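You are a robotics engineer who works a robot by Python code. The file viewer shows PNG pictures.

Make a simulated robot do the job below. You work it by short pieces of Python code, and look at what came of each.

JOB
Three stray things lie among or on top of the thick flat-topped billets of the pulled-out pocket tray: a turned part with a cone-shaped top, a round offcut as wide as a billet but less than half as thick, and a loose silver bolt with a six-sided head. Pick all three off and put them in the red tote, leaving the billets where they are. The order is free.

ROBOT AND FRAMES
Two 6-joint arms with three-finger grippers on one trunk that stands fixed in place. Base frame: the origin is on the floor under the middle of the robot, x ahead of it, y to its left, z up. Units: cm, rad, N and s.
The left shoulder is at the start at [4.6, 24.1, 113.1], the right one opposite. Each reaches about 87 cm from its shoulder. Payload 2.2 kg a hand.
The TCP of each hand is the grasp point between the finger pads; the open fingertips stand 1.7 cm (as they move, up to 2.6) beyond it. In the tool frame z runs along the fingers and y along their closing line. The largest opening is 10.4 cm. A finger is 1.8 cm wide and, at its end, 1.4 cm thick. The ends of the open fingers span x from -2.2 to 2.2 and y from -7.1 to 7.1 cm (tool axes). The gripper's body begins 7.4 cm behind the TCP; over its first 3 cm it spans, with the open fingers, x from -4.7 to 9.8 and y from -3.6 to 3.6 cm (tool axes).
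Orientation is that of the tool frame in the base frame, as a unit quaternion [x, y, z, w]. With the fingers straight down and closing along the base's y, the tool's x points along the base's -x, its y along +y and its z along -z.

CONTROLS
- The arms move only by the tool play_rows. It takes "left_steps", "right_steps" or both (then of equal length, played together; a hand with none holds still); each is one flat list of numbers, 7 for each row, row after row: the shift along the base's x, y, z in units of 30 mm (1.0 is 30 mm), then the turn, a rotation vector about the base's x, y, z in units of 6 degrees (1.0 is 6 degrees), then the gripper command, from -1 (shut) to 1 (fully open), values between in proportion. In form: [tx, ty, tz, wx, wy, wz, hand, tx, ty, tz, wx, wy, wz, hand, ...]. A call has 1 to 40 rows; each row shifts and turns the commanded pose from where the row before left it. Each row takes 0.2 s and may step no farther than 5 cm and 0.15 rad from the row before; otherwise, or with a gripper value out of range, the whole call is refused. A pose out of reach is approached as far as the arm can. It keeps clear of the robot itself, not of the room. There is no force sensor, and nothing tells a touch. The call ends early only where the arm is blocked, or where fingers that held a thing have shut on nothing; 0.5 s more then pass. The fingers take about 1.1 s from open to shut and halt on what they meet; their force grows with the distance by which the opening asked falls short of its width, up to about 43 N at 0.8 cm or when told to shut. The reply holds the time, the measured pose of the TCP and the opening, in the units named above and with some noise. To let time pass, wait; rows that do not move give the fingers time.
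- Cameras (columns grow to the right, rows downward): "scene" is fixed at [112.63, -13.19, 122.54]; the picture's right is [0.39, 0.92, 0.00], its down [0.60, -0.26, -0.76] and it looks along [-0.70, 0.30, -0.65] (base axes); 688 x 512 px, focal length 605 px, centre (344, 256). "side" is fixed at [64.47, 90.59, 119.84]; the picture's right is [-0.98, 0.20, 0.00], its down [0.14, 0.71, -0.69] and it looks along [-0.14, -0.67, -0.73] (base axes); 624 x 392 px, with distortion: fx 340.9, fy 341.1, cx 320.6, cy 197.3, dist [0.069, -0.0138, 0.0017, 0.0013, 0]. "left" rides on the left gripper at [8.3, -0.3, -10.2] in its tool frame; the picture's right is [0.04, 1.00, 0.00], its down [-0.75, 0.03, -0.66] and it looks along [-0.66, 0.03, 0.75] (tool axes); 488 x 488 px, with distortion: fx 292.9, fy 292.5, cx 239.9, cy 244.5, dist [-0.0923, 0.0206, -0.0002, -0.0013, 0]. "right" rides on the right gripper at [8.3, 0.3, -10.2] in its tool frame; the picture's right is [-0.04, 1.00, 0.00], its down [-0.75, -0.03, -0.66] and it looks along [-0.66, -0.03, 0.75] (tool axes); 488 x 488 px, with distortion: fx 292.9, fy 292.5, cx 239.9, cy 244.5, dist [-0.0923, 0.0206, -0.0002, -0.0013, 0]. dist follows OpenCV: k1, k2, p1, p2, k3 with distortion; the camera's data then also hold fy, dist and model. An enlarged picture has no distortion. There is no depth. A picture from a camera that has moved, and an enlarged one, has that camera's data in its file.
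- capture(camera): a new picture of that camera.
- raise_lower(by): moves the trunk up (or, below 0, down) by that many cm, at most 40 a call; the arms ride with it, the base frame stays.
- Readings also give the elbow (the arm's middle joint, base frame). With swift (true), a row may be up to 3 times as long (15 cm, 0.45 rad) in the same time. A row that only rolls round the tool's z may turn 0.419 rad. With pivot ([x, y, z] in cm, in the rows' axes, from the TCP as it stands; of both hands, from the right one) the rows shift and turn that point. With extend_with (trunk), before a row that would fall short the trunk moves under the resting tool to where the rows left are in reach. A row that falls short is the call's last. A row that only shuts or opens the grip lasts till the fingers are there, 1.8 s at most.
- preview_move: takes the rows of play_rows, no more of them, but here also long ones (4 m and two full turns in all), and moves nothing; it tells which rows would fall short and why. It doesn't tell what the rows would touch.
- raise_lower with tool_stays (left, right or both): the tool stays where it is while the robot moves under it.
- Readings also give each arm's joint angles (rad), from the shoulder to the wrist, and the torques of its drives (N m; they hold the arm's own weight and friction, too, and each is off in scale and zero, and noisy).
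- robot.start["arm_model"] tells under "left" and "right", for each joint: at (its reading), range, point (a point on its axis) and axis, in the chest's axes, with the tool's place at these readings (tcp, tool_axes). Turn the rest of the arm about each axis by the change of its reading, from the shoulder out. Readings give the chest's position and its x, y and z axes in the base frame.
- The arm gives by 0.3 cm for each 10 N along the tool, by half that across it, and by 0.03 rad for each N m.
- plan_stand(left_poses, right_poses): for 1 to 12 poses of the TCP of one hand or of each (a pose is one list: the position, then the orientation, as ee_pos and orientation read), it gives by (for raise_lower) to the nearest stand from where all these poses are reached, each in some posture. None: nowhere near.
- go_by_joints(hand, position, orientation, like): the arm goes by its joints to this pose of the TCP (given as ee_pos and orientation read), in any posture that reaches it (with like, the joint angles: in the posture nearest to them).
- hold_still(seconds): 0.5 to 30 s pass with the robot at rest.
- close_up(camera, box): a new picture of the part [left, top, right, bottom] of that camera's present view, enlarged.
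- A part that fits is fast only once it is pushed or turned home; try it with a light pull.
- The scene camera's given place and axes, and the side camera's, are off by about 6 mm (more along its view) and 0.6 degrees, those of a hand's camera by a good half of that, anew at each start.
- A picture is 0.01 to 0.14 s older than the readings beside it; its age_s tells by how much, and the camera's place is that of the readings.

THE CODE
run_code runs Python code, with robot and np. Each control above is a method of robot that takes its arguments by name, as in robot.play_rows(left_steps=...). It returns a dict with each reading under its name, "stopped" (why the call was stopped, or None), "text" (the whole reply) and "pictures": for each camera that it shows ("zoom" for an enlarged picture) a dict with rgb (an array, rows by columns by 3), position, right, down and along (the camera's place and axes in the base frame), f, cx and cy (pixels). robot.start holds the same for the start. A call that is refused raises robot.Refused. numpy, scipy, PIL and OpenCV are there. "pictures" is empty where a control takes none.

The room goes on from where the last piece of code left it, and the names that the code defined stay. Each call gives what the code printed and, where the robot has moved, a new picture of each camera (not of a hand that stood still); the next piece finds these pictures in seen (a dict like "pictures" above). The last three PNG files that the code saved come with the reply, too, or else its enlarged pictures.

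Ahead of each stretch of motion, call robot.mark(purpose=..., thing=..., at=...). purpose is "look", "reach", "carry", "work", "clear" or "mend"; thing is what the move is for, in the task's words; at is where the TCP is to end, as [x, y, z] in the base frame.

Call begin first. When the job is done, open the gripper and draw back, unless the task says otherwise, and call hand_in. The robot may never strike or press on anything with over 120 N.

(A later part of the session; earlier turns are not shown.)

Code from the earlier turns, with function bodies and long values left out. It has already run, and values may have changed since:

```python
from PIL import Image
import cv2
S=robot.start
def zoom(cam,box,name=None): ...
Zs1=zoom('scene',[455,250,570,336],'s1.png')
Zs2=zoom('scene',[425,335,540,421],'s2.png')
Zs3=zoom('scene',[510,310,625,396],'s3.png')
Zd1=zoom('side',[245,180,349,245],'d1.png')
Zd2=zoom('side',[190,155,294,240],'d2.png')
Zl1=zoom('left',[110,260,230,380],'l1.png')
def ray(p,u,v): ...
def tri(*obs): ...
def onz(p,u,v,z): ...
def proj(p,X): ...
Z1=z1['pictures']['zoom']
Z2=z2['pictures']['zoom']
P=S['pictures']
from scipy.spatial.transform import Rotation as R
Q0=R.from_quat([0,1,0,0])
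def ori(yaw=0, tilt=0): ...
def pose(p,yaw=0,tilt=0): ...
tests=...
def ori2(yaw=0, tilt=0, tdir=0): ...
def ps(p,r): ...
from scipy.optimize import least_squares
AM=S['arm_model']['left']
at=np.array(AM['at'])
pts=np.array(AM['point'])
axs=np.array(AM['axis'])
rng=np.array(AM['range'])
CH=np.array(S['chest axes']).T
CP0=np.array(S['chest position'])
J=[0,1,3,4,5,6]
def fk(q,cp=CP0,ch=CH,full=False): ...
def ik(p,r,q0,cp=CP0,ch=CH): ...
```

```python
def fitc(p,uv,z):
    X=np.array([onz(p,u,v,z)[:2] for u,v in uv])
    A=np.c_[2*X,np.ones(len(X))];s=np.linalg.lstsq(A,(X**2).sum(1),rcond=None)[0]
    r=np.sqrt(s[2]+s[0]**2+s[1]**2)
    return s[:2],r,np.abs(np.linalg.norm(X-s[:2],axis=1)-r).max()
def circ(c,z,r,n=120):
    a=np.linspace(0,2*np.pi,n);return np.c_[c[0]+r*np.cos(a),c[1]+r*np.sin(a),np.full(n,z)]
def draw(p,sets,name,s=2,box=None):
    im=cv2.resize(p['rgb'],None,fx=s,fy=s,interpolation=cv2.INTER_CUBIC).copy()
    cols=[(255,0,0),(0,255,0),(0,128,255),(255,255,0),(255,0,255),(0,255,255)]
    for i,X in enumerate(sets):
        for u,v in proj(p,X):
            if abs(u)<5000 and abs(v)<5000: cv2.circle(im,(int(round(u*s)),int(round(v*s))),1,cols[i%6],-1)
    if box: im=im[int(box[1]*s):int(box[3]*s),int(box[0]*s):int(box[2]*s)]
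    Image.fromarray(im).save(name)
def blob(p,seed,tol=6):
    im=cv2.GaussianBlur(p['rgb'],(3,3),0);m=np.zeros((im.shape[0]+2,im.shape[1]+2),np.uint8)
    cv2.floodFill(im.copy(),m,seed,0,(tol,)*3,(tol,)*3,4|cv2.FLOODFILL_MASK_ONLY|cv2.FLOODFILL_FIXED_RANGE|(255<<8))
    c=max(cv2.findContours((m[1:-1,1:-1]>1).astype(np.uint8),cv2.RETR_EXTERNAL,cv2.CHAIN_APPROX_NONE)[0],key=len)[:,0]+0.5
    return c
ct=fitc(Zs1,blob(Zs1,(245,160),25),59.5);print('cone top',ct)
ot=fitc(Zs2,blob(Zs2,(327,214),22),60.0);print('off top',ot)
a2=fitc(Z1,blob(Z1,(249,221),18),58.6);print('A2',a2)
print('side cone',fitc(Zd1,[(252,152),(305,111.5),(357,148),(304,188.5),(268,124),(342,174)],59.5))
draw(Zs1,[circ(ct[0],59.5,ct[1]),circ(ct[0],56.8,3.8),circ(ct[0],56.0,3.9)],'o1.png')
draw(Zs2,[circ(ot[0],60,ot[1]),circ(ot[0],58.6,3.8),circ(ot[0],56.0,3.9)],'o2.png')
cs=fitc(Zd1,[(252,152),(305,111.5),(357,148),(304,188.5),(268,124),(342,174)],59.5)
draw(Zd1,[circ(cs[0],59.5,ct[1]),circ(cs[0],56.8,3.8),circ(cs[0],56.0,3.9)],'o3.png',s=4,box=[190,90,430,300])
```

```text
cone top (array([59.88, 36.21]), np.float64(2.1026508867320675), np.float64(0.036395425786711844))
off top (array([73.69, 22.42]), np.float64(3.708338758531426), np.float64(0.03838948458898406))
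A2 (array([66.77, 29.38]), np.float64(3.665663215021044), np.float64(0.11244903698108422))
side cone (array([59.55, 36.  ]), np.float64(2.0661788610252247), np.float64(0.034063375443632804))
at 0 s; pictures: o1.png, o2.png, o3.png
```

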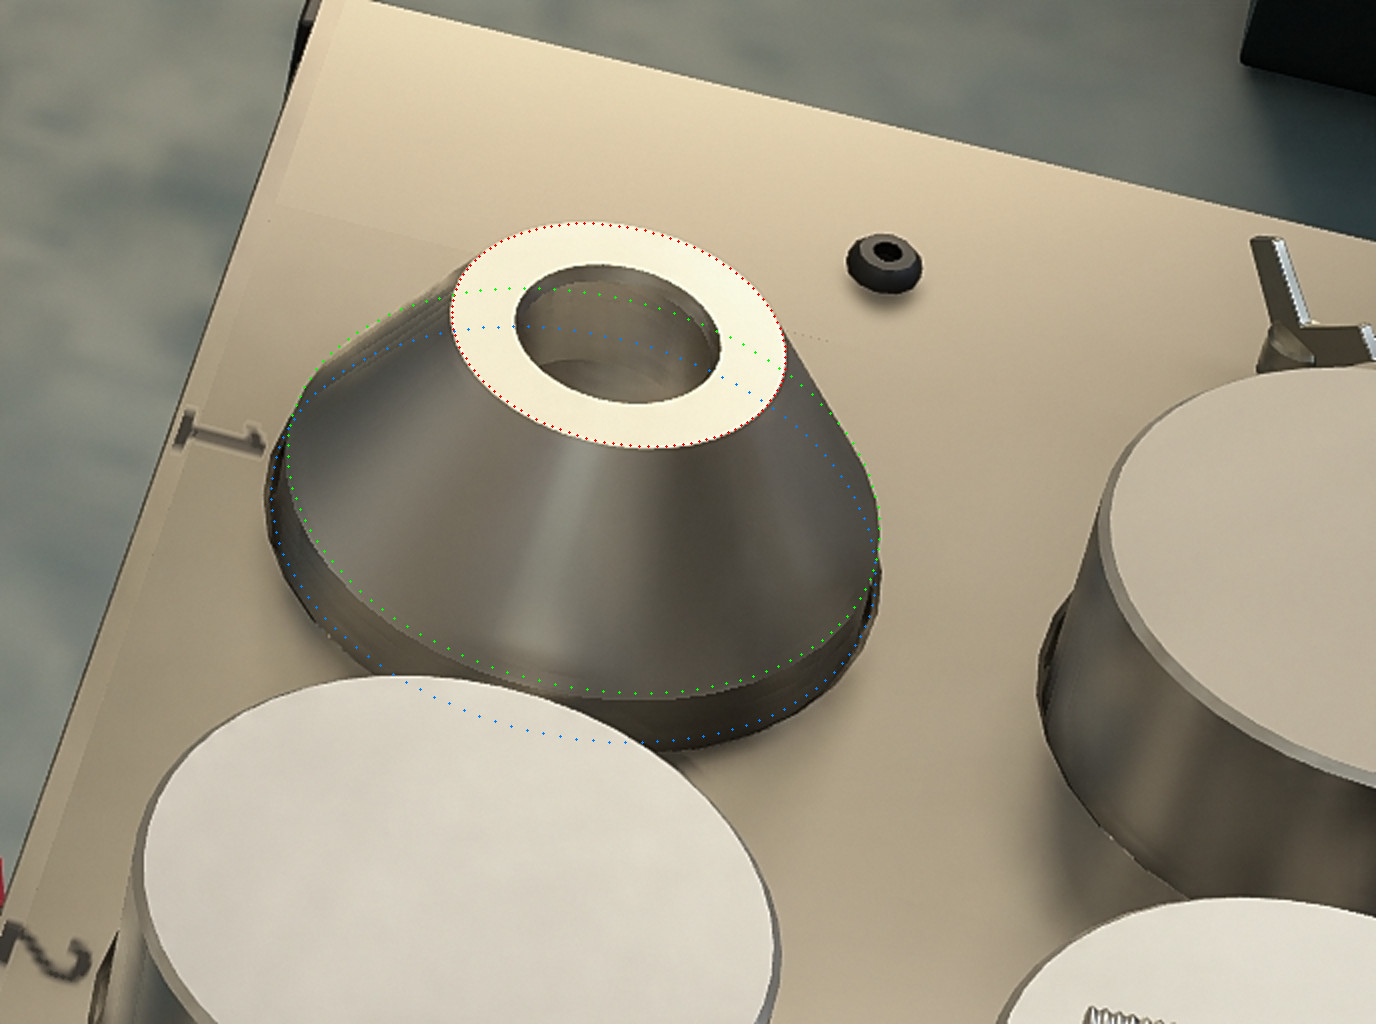

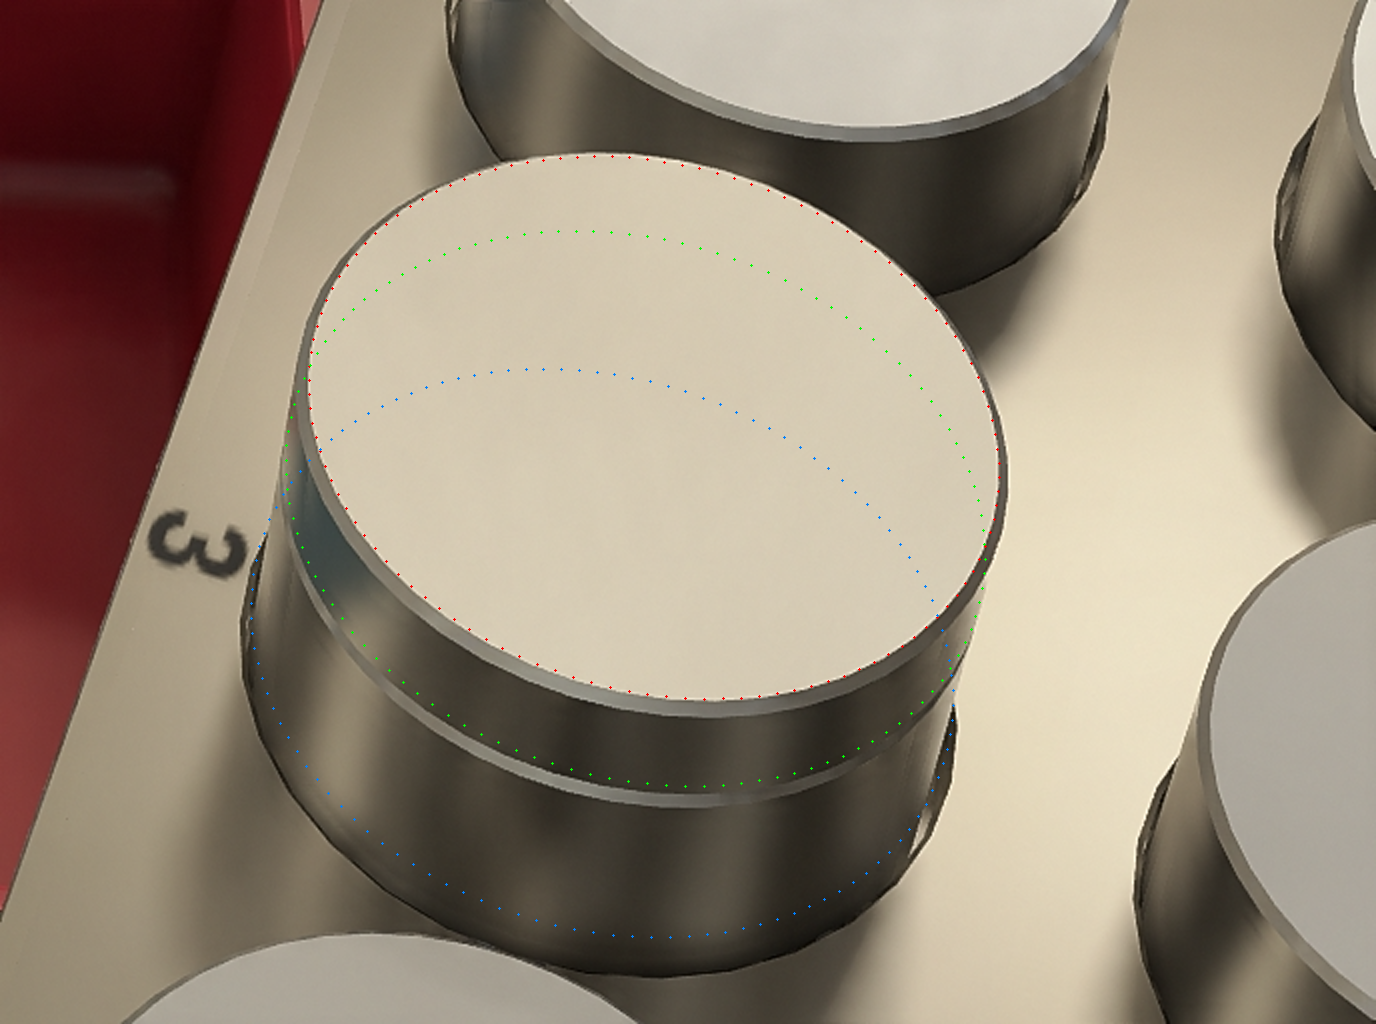

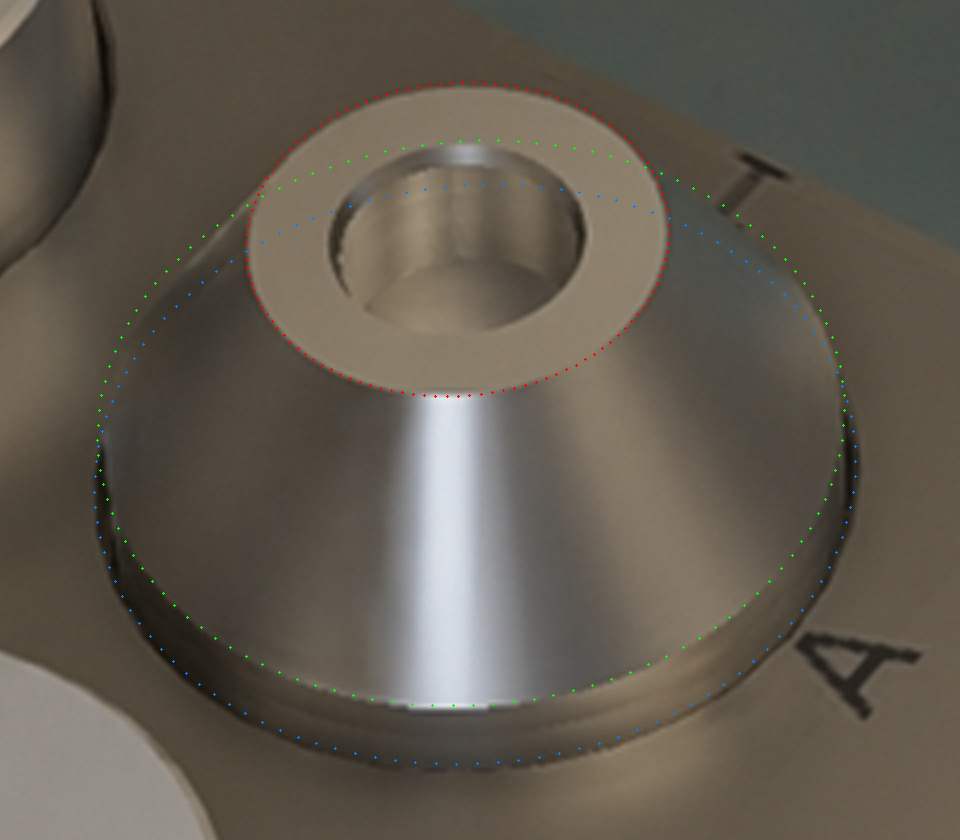

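```python
from scipy.spatial.transform import Slerp
from scipy.ndimage import gaussian_filter1d
def g_of(w): return float(np.clip(w/10.4*2-1,-1,1))
def mkpath(wps,vmax=3.5,wmax=0.11,blend=3.0,ramp=3,endv=0.25):
    # wps: list of (pos,rot,width); rounded corners, eased ends
    Pp=np.array([w[0] for w in wps],float);Rr=R.concatenate([w[1] for w in wps]);W=np.array([w[2] for w in wps],float)
    seg=np.array([max(np.linalg.norm(Pp[i+1]-Pp[i]),(Rr[i+1]*Rr[i].inv()).magnitude()/wmax*vmax,1e-3) for i in range(len(wps)-1)])
    s=np.r_[0,np.cumsum(seg)];N=600;ss=np.linspace(0,s[-1],N)
    D=np.c_[np.stack([np.interp(ss,s,Pp[:,k]) for k in range(3)],1),(Slerp(s,Rr)(ss)*Rr[0].inv()).as_rotvec(),np.interp(ss,s,W)]
    if len(wps)>2 and blend>0:
        E=np.r_[2*D[0]-D[:0:-1],D,2*D[-1]-D[-2::-1]]
        D=gaussian_filter1d(E,blend/s[-1]*N,axis=0)[N-1:2*N-1]
    n=1
    while True:
        v=np.array([min(1,endv+(1-endv)*min(i,n-1-i)/ramp) for i in range(n)])
        if v.sum()*vmax>=s[-1]: break
        n+=1
    u=np.r_[0,np.cumsum(v)]/v.sum()*s[-1]
    D=np.stack([np.interp(u,ss,D[:,k]) for k in range(7)],1)
    return [(d[:3],R.from_rotvec(d[3:6])*Rr[0],d[6]) for d in D]
def rows_of(path):
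    out=[]
    for a,b in zip(path[:-1],path[1:]):
        out+=list((b[0]-a[0])/3)+list(np.degrees((b[1]*a[1].inv()).as_rotvec())/6)+[g_of(b[2])]
    return [float(x) for x in out]
def check(path,q0,cp,ch=CH,every=1):
    q=np.array(q0,float)
    for i,(p,r,w) in enumerate(path):
        qn,e=ik(p,r,q,cp,ch)
        if i%every==0 or e>0.05: print(i,p,qn,'err',round(e,2),'dq',round(np.abs(qn-q).max(),2),'elb',fk(qn,cp,ch,True)[2][3])
        q=qn
    return q
last=S
def cur(): return np.array(last['left_ee_pos'],float),R.from_quat(last['left_orientation'])
def play(path,**k):
    global last,CMD
    last=robot.play_rows(left_steps=rows_of(path),**k);CMD=path[-1];print(last['text']);return last
p,r=cur()
path=mkpath([(p,r,10.4),([59.6,36,75.5],ori2(),9.4)])
q=check(path,S['left_joint angles'],CP0)
print(robot.preview_move(left_steps=rows_of(path))['text'])
for dz in (-11,-14):
  print('carry',dz)
  pa=mkpath([([59.6,36,58.2],ori2(),0),([59.6,36,63],ori2(),0),([36,38,63],ori2(),0),([30,39,26],ori2(-25),0)])
  check(pa,q,CP0+[0,0,dz],every=2)
```

```text
0 [32.79 46.83 74.71] [-0.33  1.41  0.    2.03  1.23 -1.26  0.48] err 0.0 dq 0.02 elb [  5.06  58.03 106.71]
1 [33.53 46.53 74.73] [-0.23  1.28  0.    2.02  1.17 -1.4   0.43] err 0.0 dq 0.14 elb [  4.29  57.01 102.66]
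2 [35.02 45.93 74.78] [-0.1   1.12  0.    1.99  1.08 -1.56  0.37] err 0.0 dq 0.17 elb [ 4.61 55.01 97.7 ]
3 [37.26 45.02 74.84] [ 0.04  0.95  0.    1.94  0.96 -1.72  0.3 ] err 0.0 dq 0.17 elb [ 6.42 52.09 92.96]
4 [40.24 43.82 74.93] [ 0.18  0.79  0.    1.87  0.83 -1.86  0.22] err 0.0 dq 0.16 elb [ 9.57 48.44 89.11]
5 [43.22 42.62 75.02] [ 0.29  0.66  0.    1.79  0.7  -1.94  0.14] err 0.0 dq 0.13 elb [12.9  45.09 86.97]
6 [46.2  41.41 75.1 ] [ 0.4   0.55  0.    1.71  0.58 -1.98  0.08] err 0.0 dq 0.12 elb [16.13 42.08 85.97]
7 [49.17 40.21 75.19] [ 0.49  0.46  0.    1.61  0.47 -2.    0.02] err 0.0 dq 0.11 elb [19.2 39.4 85.8]
8 [52.15 39.01 75.28] [ 0.58  0.38  0.    1.5   0.37 -1.99 -0.03] err 0.0 dq 0.11 elb [22.09 37.03 86.28]
9 [55.13 37.8  75.37] [ 0.67  0.32  0.    1.38  0.29 -1.96 -0.07] err 0.0 dq 0.12 elb [24.83 34.95 87.31]
10 [57.37 36.9  75.43] [ 0.74  0.28  0.    1.28  0.24 -1.93 -0.09] err 0.0 dq 0.1 elb [26.81 33.57 88.42]
11 [58.86 36.3  75.48] [ 0.79  0.25  0.    1.2   0.21 -1.9  -0.1 ] err 0.0 dq 0.07 elb [28.1  32.73 89.33]
12 [59.6 36.  75.5] [ 0.81  0.24  0.    1.16  0.19 -1.88 -0.1 ] err 0.0 dq 0.04 elb [28.74 32.33 89.84]
every row is in reach
carry -11
0 [59.6 36.  58.2] [ 0.78  0.22  0.    1.02  0.17 -1.71 -0.12] err 0.0 dq 0.17 elb [28.09 31.75 77.99]
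2 [59.2  36.03 60.4 ] [ 0.77  0.23  0.    1.1   0.19 -1.78 -0.11] err 0.0 dq 0.05 elb [27.84 32.09 77.86]
4 [55.59 36.34 62.86] [ 0.67  0.28  0.    1.35  0.25 -1.92 -0.06] err 0.0 dq 0.15 elb [24.96 33.6  75.89]
6 [48.81 36.91 63.  ] [ 0.47  0.37  0.    1.65  0.39 -2.01  0.03] err 0.04 dq 0.14 elb [18.89 36.72 73.32]
7 [45.35 37.21 63.  ] [ 0.36  0.44  0.    1.78  0.48 -2.01  0.1 ] err 0.31 dq 0.13 elb [15.45 38.93 72.87]
8 [41.91 37.5  62.97] [ 0.26  0.52  0.    1.9   0.57 -2.01  0.18] err 0.03 dq 0.12 elb [12.29 41.14 73.07]
10 [36.46 37.98 61.24] [ 0.05  0.65  0.    2.04  0.69 -1.89  0.27] err 0.0 dq 0.1 elb [ 6.41 44.98 74.67]
12 [34.73 38.21 55.12] [-0.05  0.59  0.    1.95  0.59 -1.74  0.12] err 0.0 dq 0.09 elb [ 3.44 43.24 73.4 ]
14 [33.61 38.4  48.27] [-0.09  0.49  0.    1.8   0.48 -1.58 -0.07] err 0.0 dq 0.09 elb [ 1.93 40.38 71.79]
16 [32.5  38.58 41.42] [-0.09  0.41  0.    1.6   0.4  -1.41 -0.24] err 0.0 dq 0.11 elb [ 1.68 37.74 70.54]
18 [31.39 38.77 34.57] [-0.05  0.34  0.    1.35  0.36 -1.21 -0.41] err 0.0 dq 0.13 elb [ 2.89 35.47 69.57]
20 [30.42 38.93 28.57] [ 0.04  0.28  0.    1.05  0.34 -1.01 -0.57] err 0.0 dq 0.14 elb [ 5.57 33.79 69.  ]
22 [30. 39. 26.] [ 0.09  0.26  0.    0.89  0.34 -0.91 -0.65] err 0.0 dq 0.06 elb [ 7.48 33.15 68.93]
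carry -14
0 [59.6 36.  58.2] [ 0.79  0.23  0.    1.09  0.18 -1.8  -0.11] err 0.0 dq 0.09 elb [28.29 32.04 75.28]
2 [59.2  36.03 60.4 ] [ 0.79  0.24  0.    1.16  0.19 -1.86 -0.1 ] err 0.0 dq 0.05 elb [28.22 32.37 75.32]
4 [55.59 36.34 62.86] [ 0.7   0.29  0.    1.4   0.26 -2.   -0.05] err 0.0 dq 0.15 elb [25.65 33.92 73.56]
5 [52.26 36.62 62.99] [ 0.59  0.34  0.    1.54  0.35 -2.01 -0.01] err 1.16 dq 0.15 elb [22.47 35.72 71.94]
6 [48.81 36.91 63.  ] [ 0.47  0.42  0.    1.7   0.46 -2.01  0.06] err 1.84 dq 0.15 elb [18.74 38.19 70.93]
7 [45.35 37.21 63.  ] [ 0.35  0.51  0.    1.84  0.58 -2.01  0.15] err 1.84 dq 0.14 elb [15.13 40.97 70.88]
8 [41.91 37.5  62.97] [ 0.26  0.6   0.    1.96  0.68 -2.01  0.24] err 1.25 dq 0.12 elb [12.1  43.49 71.54]
9 [38.73 37.77 62.65] [ 0.18  0.66  0.    2.05  0.74 -2.01  0.31] err 0.26 dq 0.09 elb [ 9.77 45.17 72.24]
10 [36.46 37.98 61.24] [ 0.09  0.71  0.    2.09  0.77 -1.94  0.33] err 0.0 dq 0.09 elb [ 7.3  46.48 72.95]
12 [34.73 38.21 55.12] [-0.03  0.65  0.    2.02  0.66 -1.8   0.18] err 0.0 dq 0.09 elb [ 3.98 44.93 71.59]
14 [33.61 38.4  48.27] [-0.09  0.55  0.    1.88  0.54 -1.65 -0.01] err 0.0 dq 0.1 elb [ 1.99 41.96 69.69]
16 [32.5  38.58 41.42] [-0.11  0.45  0.    1.7   0.44 -1.48 -0.2 ] err 0.0 dq 0.1 elb [ 1.17 39.1  68.22]
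18 [31.39 38.77 34.57] [-0.09  0.37  0.    1.48  0.38 -1.3  -0.37] err 0.0 dq 0.12 elb [ 1.71 36.59 67.07]
20 [30.42 38.93 28.57] [-0.03  0.31  0.    1.22  0.35 -1.11 -0.52] err 0.0 dq 0.12 elb [ 3.53 34.73 66.3 ]
22 [30. 39. 26.] [ 0.01  0.29  0.    1.09  0.34 -1.03 -0.59] err 0.0 dq 0.05 elb [ 4.84 34.02 66.06]
at 0 s; pictures: scene, side
```

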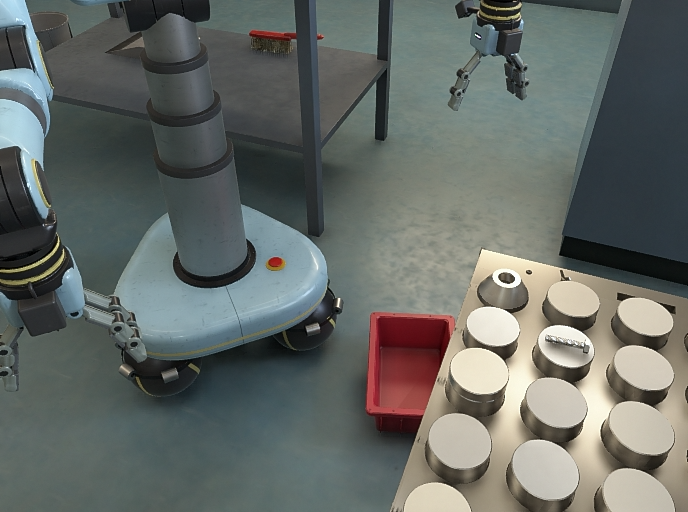

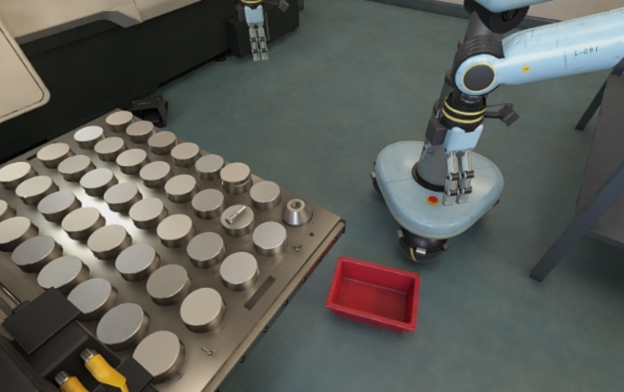

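```python
H0a=zoom('left',[60,180,160,280]);H0b=zoom('left',[330,170,430,270])
robot.mark(purpose='reach',thing='turned part with a cone-shaped top',at=[59.6,36,58.2])
p,r=cur()
path=mkpath([(p,r,10.4),([59.6,36,74.0],ori2(-4),9.1)])
play(path)
LA=last
HA=robot.capture(camera='left')['pictures']['left']
HAz=zoom('left',[100,60,380,340])
last=robot.raise_lower(by=-10.5);print(last['text'])
LB=last
Image.fromarray(HAz['rgb']).save('ha.png')
```

```text
time_s: 3.0
left_ee_pos: [59.32, 36.13, 73.93]
left_orientation: [0.036, 0.999, 0.0, -0.001]
left_width: 9.16
left_joint angles: [0.798, 0.241, 0.0, 1.136, 0.19, -1.847, -0.175]
left_joint torques: [21.13, 5.19, -1.12, 9.2, 0.03, 0.15, 0.1]
left_elbow: [28.46, 32.07, 89.32]
right_ee_pos: [62.99, -24.17, 72.24]
right_orientation: [0.0, 1.0, 0.0, -0.001]
right_width: 10.37
right_joint angles: [0.89, 0.0, 0.0, 0.955, 0.0, -1.745, 0.0]
right_joint torques: [18.5, 0.81, -0.2, 9.12, 0.17, -0.04, -0.09]
right_elbow: [31.27, -24.39, 91.14]
left joints allow a turn about the tool's z of: [2.793, -3.142]
trunk travel left (down, up): [-32.5, 41.7]
chest position: [2.72, 0.06, 113.25]
chest axes: [[0.9949, 0.0, -0.1006], [0.0, 1.0, -0.0001], [0.1006, 0.0001, 0.9949]]
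time_s: 4.8
left_ee_pos: [59.56, 36.09, 63.6]
left_orientation: [0.035, 0.999, 0.0, 0.0]
left_width: 9.16
left_joint angles: [0.819, 0.258, 0.0, 1.269, 0.222, -1.906, -0.15]
left_joint torques: [19.87, 5.22, -0.91, 8.54, 0.05, 0.17, 0.07]
left_elbow: [28.89, 32.78, 77.35]
right_ee_pos: [62.89, -24.13, 61.93]
right_orientation: [0.0, 1.0, 0.0, -0.001]
right_width: 10.37
right_joint angles: [0.894, 0.0, 0.0, 1.126, 0.0, -1.829, 0.0]
right_joint torques: [16.79, 0.07, 0.08, 9.59, 0.04, 0.15, -0.07]
right_elbow: [31.22, -23.97, 78.24]
trunk travel left (down, up): [-22.0, 52.2]
chest position: [5.12, -0.01, 102.7]
chest axes: [[0.9816, 0.0, -0.1909], [0.0, 1.0, 0.0], [0.1909, 0.0, 0.9816]]
at 5 s; pictures: scene, right, left, side, ha.png
```

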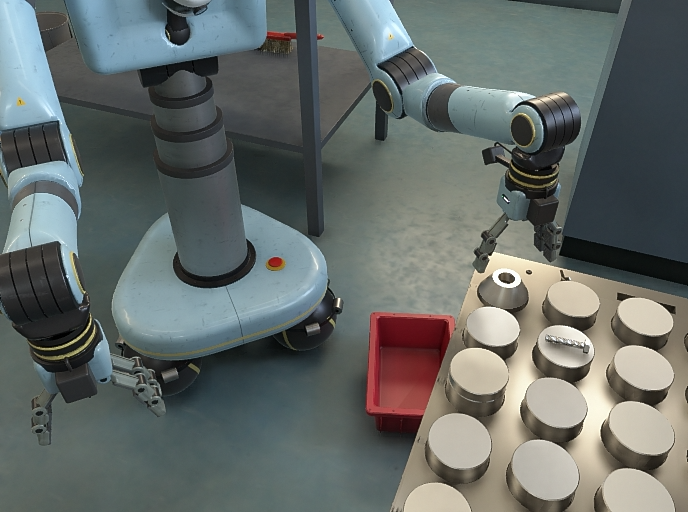

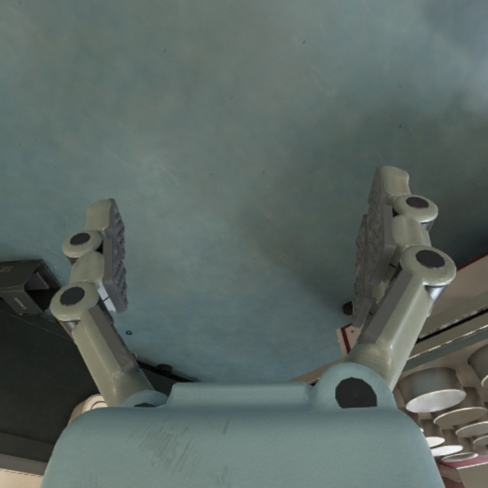

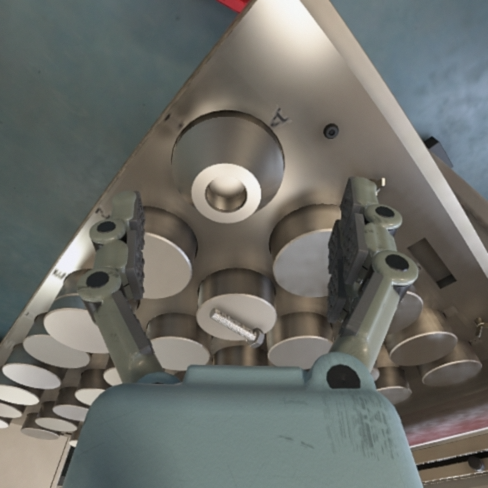

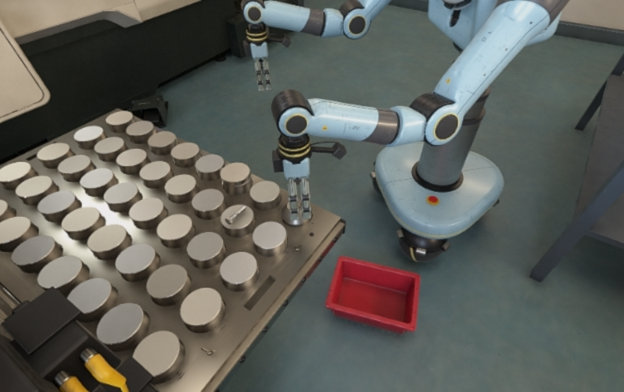

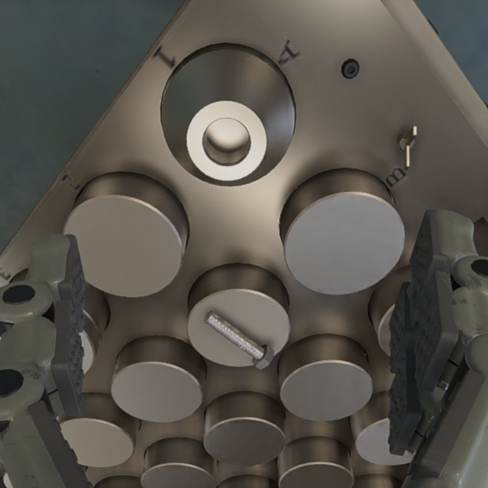

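```python
HB=seen['left']
HBz=zoom('left',[100,80,390,370],'hb.png')
Bs=zoom('scene',[455,215,595,320],'bs.png')
Bd=zoom('side',[245,170,349,235],'bd.png')
for n,z in (('hb',HBz),('bs',Bs),('bd',Bd)):
    Image.fromarray(cv2.resize(z['rgb'],None,fx=2,fy=2,interpolation=cv2.INTER_CUBIC)).save(n+'.png')
```

```text
at 5 s; pictures: hb.png, bs.png, bd.png
```

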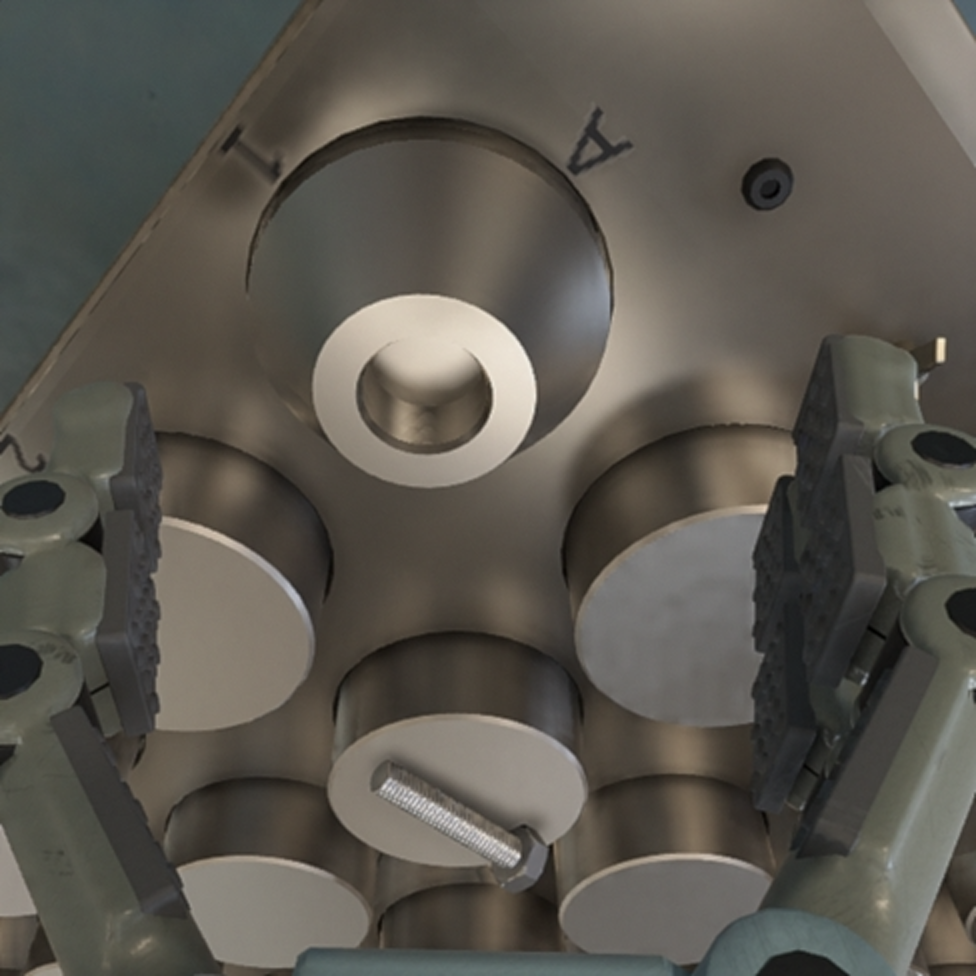

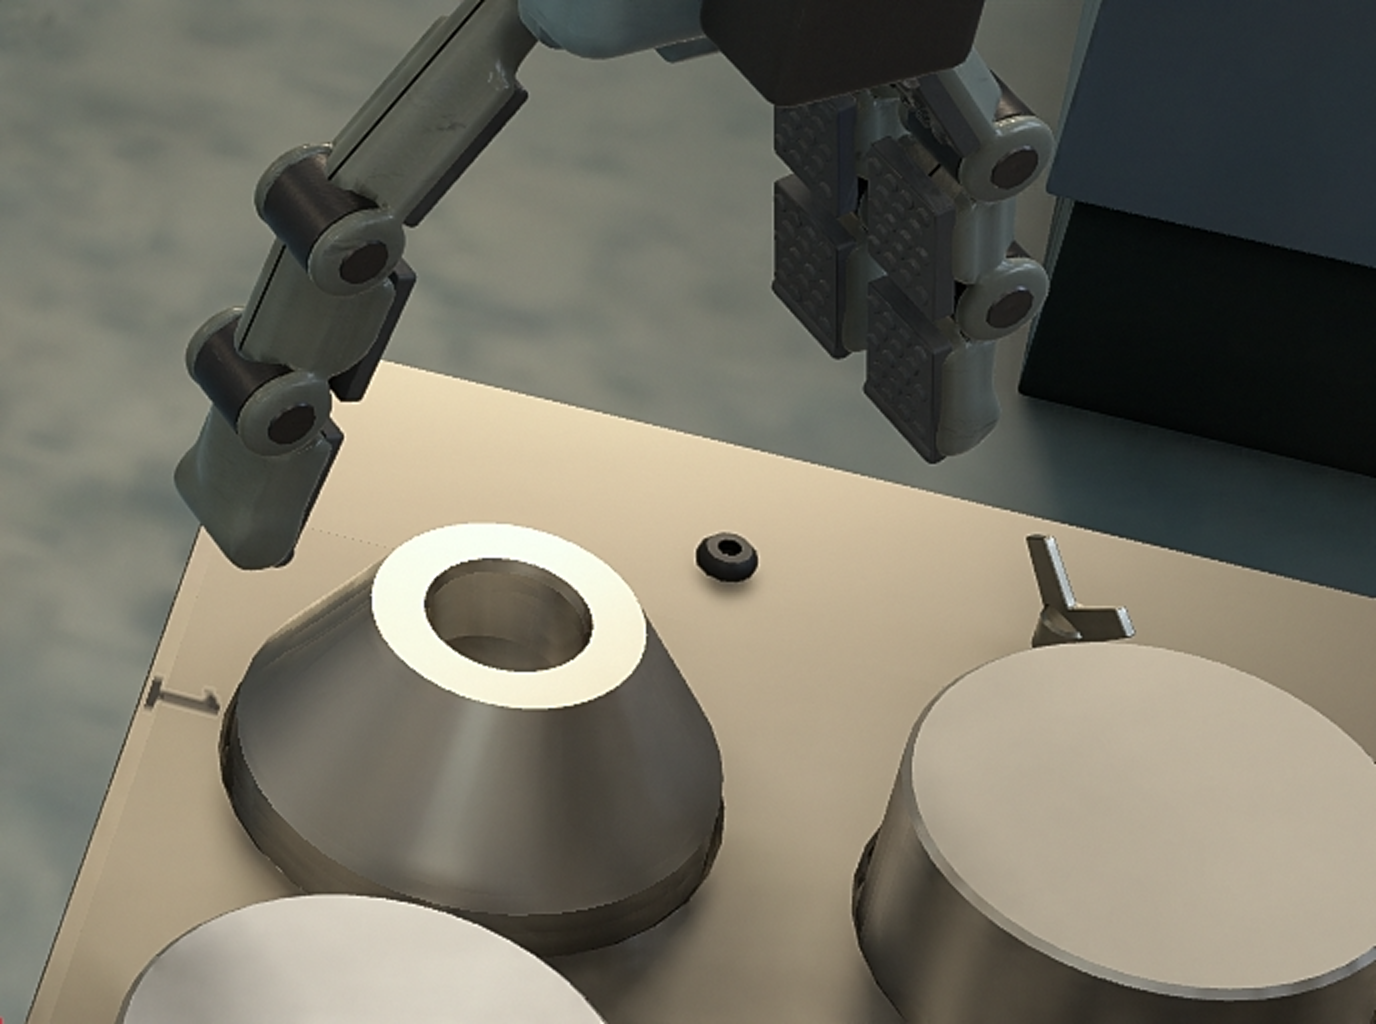

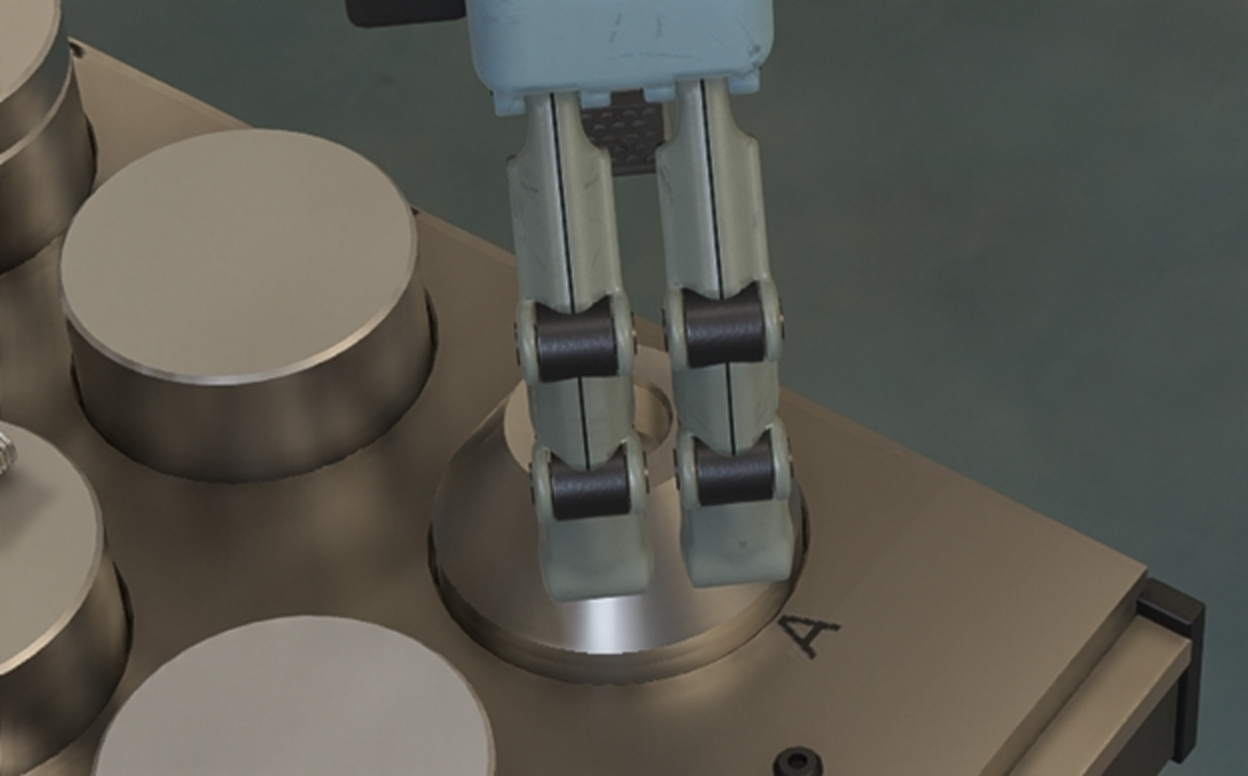

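```python
def cen(p,uv,z):
    c,r,e=fitc(p,uv,z);return proj(p,[c[0],c[1],z])[0],r,e
obs=[] # (pic,camname,point name,u,v,sigma px)
def add(p,c,n,u,v,s=1.0): obs.append((p,c,n,u,v,s))
for p,c,n,uv,z in [(Zs1,'scene','cone',blob(Zs1,(245,160),25),59.5),(Zs2,'scene','off',blob(Zs2,(327,214),22),60),
   (HBz,'hand','cone',np.array([(312,392),(424,293),(537,385),(425,487),(343,323),(506,320),(505,457),(346,460)])/2,59.3),
   (HAz,'hand','cone',[(186,141),(226,100.5),(266.5,140),(226,180.5)],59.3),
   (Zd1,'side','cone',[(252,152),(305,111.5),(357,148),(304,188.5),(268,124),(342,174)],59.5),
   (Zl1,'hand','cone',[(132,179),(183,152),(243,192),(192,219)],59.2),
   (HAz,'hand','B1',[(284,250),(345,192),(405,235),(340,295)],58.4),
   (HAz,'hand','B2',[(188,328),(239,289),(290,326),(239,366)],58.4),
   (HBz,'hand','B2',np.array([(328,792),(458,715),(588,788),(440,866)])/2,58.4),
   (Zs3,'scene','B2',[(170,185),(292,92.5),(502,250),(380,340)],58.5),
   (Z1,'scene','B1',[(385,140),(437,104),(521,163),(470,195)],58.5),
   (Z1,'scene','A2',blob(Z1,(249,221),18),58.5),
   (Zd1,'side','A2',[(31,72),(127,5),(208,60),(112,128)],58.5),
   (Z2,'side','B1',[(272,294),(328,248),(379,289),(324,335)],58.5),
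   (Zd2,'side','B2',[(215,287),(298,226),(362,272),(280,334)],58.5),
   (Zd2,'side','off',[(212,85),(287,35),(346,73),(270,124)],60),
   (Zl1,'hand','B1',[(294,270),(380,229),(471,278),(385,325)],58.4)]:
    (u,v),r,e=cen(p,uv,z);print(c,n,round(u,1),round(v,1),round(r,2),round(e,2));add(p,c,n,u,v,1.0 if n=='cone' else 1.5)
for p,c,u,v in [(Zs1,'scene',444,126),(Zd1,'side',399,321),(Zl1,'hand',374,79),(HAz,'hand',351,69.5),(HBz,'hand',385,94)]: add(p,c,'screw',u,v)
add(Z1,'scene','corner',221,24,1.5);add(Zd1,'side','corner',573,223,1.5)
for p,c,u,v in [(Zs3,'scene',215,167),(Zd2,'side',323,238),(Zl1,'hand',188,348),(HAz,'hand',210,318),(HBz,'hand',190,389)]: add(p,c,'btip',u,v,3)
for p,c,u,v in [(Zs3,'scene',472,219),(Zd2,'side',247,301),(Zl1,'hand',286,399),(HAz,'hand',267,359),(HBz,'hand',265,434)]: add(p,c,'bhead',u,v,3)
add(Bs,'scene','wing',1041/2,538/2,2);add(HBz,'hand','wing',941/2,349/2,2);add(HAz,'hand','wing',415,130,2)
add(P['scene'],'scene','t1',455,316,2);add(P['side'],'side','t1',415,331,2);add(P['left'],'hand','t1',265,20,2)
add(P['scene'],'scene','t2',366,413,2);add(P['side'],'side','t2',339,256,2);add(P['left'],'hand','t2',128,98,2)
names=sorted({o[2] for o in obs})
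X0={n:tri(*[(o[0],o[3],o[4]) for o in obs if o[2]==n])[0] for n in names}
# finger features at pose B: params yj (joint y), zd, zm, tip, capx
fobs=[(Bs,'scene',lambda f:[-f[4],-f[0],f[1]],291/2,424/2),(Bs,'scene',lambda f:[-f[4],-f[5],f[2]],364/2,263/2),
(Bs,'scene',lambda f:[-f[6]-f[4],f[0],f[1]],1009/2,308/2),(Bs,'scene',lambda f:[-f[6]-f[4],f[5],f[2]],1014/2,167/2),
(HBz,'hand',lambda f:[f[4],-f[0],f[1]],33/2,497/2),(HB,'hand',lambda f:[f[4],-f[5],f[2]],98,279.5),
(HBz,'hand',lambda f:[f[6]+f[4],f[0],f[1]],946/2,448/2),(HB,'hand',lambda f:[f[6]+f[4],f[5],f[2]],396.5,262.5),
(Bd,'side',lambda f:[-f[6]-f[4],f[5],f[2]],517/2,346/2),(Bd,'side',lambda f:[f[6]+f[4],f[5],f[2]],783/2,318/2),
(Bd,'side',lambda f:[-f[6]-f[4],f[0],f[1]],531/2,486/2),(Bd,'side',lambda f:[f[6]+f[4],f[0],f[1]],792/2,458/2),
(Bs,'scene',lambda f:[-f[6]-0.9,f[7],f[3]],931/2,464/2),(Bs,'scene',lambda f:[f[6]+0.9,f[7],f[3]],772/2,289/2),
(HBz,'hand',lambda f:[f[6]+0.9,f[7],f[3]],826/2,335/2),(HBz,'hand',lambda f:[0.9,-f[7],f[3]],145/2,383/2)]
CI={'scene':0,'side':1,'hand':2}
def corr(p,d):
    M=np.array([p['right'],p['down'],p['along']]).T
    M2=M@R.from_rotvec(d[3:]).as_matrix()
    q=dict(p);q['position']=np.array(p['position'])+M@d[:3];q['right'],q['down'],q['along']=M2.T
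    return q
hp={id(Zl1):0,id(P['left']):1,id(HAz):2}
pB=np.array(LB['left_ee_pos']);rB=R.from_quat(LB['left_orientation'])
def res(x):
    C=x[:18].reshape(3,6);f=x[18:26];Hn=x[26:44].reshape(3,6);X=x[44:].reshape(-1,3);o=[]
    for p,c,n,u,v,s in obs:
        d=C[CI[c]]+(Hn[hp[id(p)]] if id(p) in hp else 0)
        o+=list((proj(corr(p,d),X[names.index(n)])[0]-[u,v])/s)
    for p,c,fn,u,v in fobs:
        o+=list((proj(corr(p,C[CI[c]]),pB+rB.apply(fn(f)))[0]-[u,v])/1.5)
    o+=list((C/np.array([[.6,.6,1,.01,.01,.01]]*2+[[.35,.35,.5,.006,.006,.006]])).ravel())
    o+=list((Hn/np.array([.05]*3+[.002]*3)).ravel())
    o.append((f[7]-4.6)/0.08)
    return np.array(o)
x0=np.r_[np.zeros(18),[5.8,-0.7,-3.4,2,1.05,5.8,1.3,4.58],np.zeros(18),np.array([X0[n] for n in names]).ravel()]
sol=least_squares(res,x0,loss='soft_l1')
x=sol.x;CC=x[:18].reshape(3,6);sd=np.sqrt(np.diag(np.linalg.inv(sol.jac.T@sol.jac)))
print(CC[:,:3],np.degrees(CC[:,3:]));print('finger',x[18:26],sd[18:26])
XX={n:x[44:].reshape(-1,3)[i] for i,n in enumerate(names)}
for i,n in enumerate(names): print(n,XX[n],sd[44:].reshape(-1,3)[i])
print(sol.fun)
```

```text
scene cone 309.0 166.4 2.1 0.04
scene off 325.8 208.9 3.71 0.04
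hand cone 212.4 198.6 1.99 0.06
hand cone 226.3 142.7 2.05 0.01
side cone 304.3 149.1 2.07 0.03
hand cone 187.7 186.6 2.0 0.01
hand B1 343.8 247.5 3.69 0.0
hand B2 239.0 330.2 3.62 0.01
hand B2 229.1 398.9 3.6 0.01
scene B2 334.5 212.1 3.73 0.02
scene B1 452.3 148.1 3.8 0.03
scene A2 249.6 219.1 3.67 0.11
side A2 119.7 64.6 3.66 0.04
side B1 325.7 290.0 3.72 0.04
side B2 288.8 278.3 3.68 0.05
side off 279.3 78.1 3.74 0.01
hand B1 382.8 279.3 3.59 0.06
[[-0.11 -0.02 -0.25]
 [-0.6   0.12 -0.17]
 [-0.14 -0.25 -0.41]] [[-0.65 -0.45  0.56]
 [-0.05 -0.11  0.01]
 [-0.14 -0.02 -0.25]]
finger [ 5.76 -0.57 -3.52  2.55  1.03  5.04  1.33  5.18] [0.04 0.44 0.44 0.46 0.04 0.04 0.03 0.05]
A2 [67.21 28.25 57.8 ] [0.09 0.09 0.48]
B1 [67.32 42.22 57.8 ] [0.08 0.07 0.47]
B2 [74.34 35.36 57.76] [0.1  0.06 0.46]
bhead [76.32 37.37 58.74] [0.12 0.09 0.47]
btip [72.46 33.29 58.33] [0.1  0.08 0.47]
cone [60.25 35.17 58.46] [0.04 0.03 0.46]
corner [49.63 38.17 54.81] [0.1  0.09 0.5 ]
off [74.13 21.33 59.33] [0.12 0.12 0.48]
screw [57.66 41.99 55.11] [0.04 0.05 0.48]
t1 [26.66 52.06  9.38] [0.4  0.39 1.08]
t2 [43.73 19.75  9.12] [0.39 0.39 0.96]
wing [60.57 45.72 56.42] [0.06 0.09 0.48]
[-0.15  0.04  0.13  0.12  0.03  0.66  0.31 -0.22  0.02 -0.28  0.15 -0.37 -0.18 -0.24  0.02  0.85  0.25  0.39 -0.43 -0.03  1.17  0.12 -0.11 -0.11 -0.09  0.08
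  0.17 -0.95  0.01  0.85  0.4  -0.31  0.01 -0.25 -0.02  0.18  0.1   0.34 -0.18  0.88 -0.05 -0.77  0.   -0.05  0.05  0.06  0.04 -0.04  0.03 -0.13 -0.43 -0.05
 -0.05 -0.18 -0.48 -0.19  0.33 -0.02  0.01 -0.15 -0.09  0.62 -0.2   0.34 -0.03  0.23 -0.38 -0.55  0.04 -0.01 -0.12  0.09  0.1  -0.16 -0.35  0.14 -0.04 -0.3
  0.53  0.1   0.2   0.16  0.27 -0.22 -0.07 -0.03  0.1   0.13  0.08 -0.41  0.86 -0.02 -0.1   0.07  0.26  0.16 -0.03 -0.3  -0.13 -0.06  0.39 -0.45  0.06 -0.62
 -0.09  0.45  0.06 -0.51 -0.42  0.49 -0.49  0.01 -0.1  -0.15 -0.38 -0.1  -0.24  0.2  -0.18 -0.04 -0.25 -1.13 -0.78  0.98 -0.99  0.21 -0.17 -0.09 -0.19  0.03
 -0.41 -0.73 -0.82 -0.4  -0.05 -0.71 -0.11  0.26  0.03 -0.48 -0.2   0.11  0.05  0.01 -0.   -0.02  0.11  0.1   0.09 -0.87 -0.45  1.32  0.12 -0.1   7.25]
at 5 s; pictures: none, as the robot has not moved
```

```python
H1a=zoom('left',[60,175,200,395]);H1b=zoom('left',[300,165,440,395])
def big(z,n,s=2): Image.fromarray(cv2.resize(np.clip((z['rgb']/255.)**0.7*255,0,255).astype(np.uint8),None,fx=s,fy=s,interpolation=cv2.INTER_CUBIC)).save(n)
big(H1a,'a.png');big(H1b,'b.png');big(P['left'],'c.png',3)
```

```text
at 5 s; pictures: a.png, b.png, c.png
```

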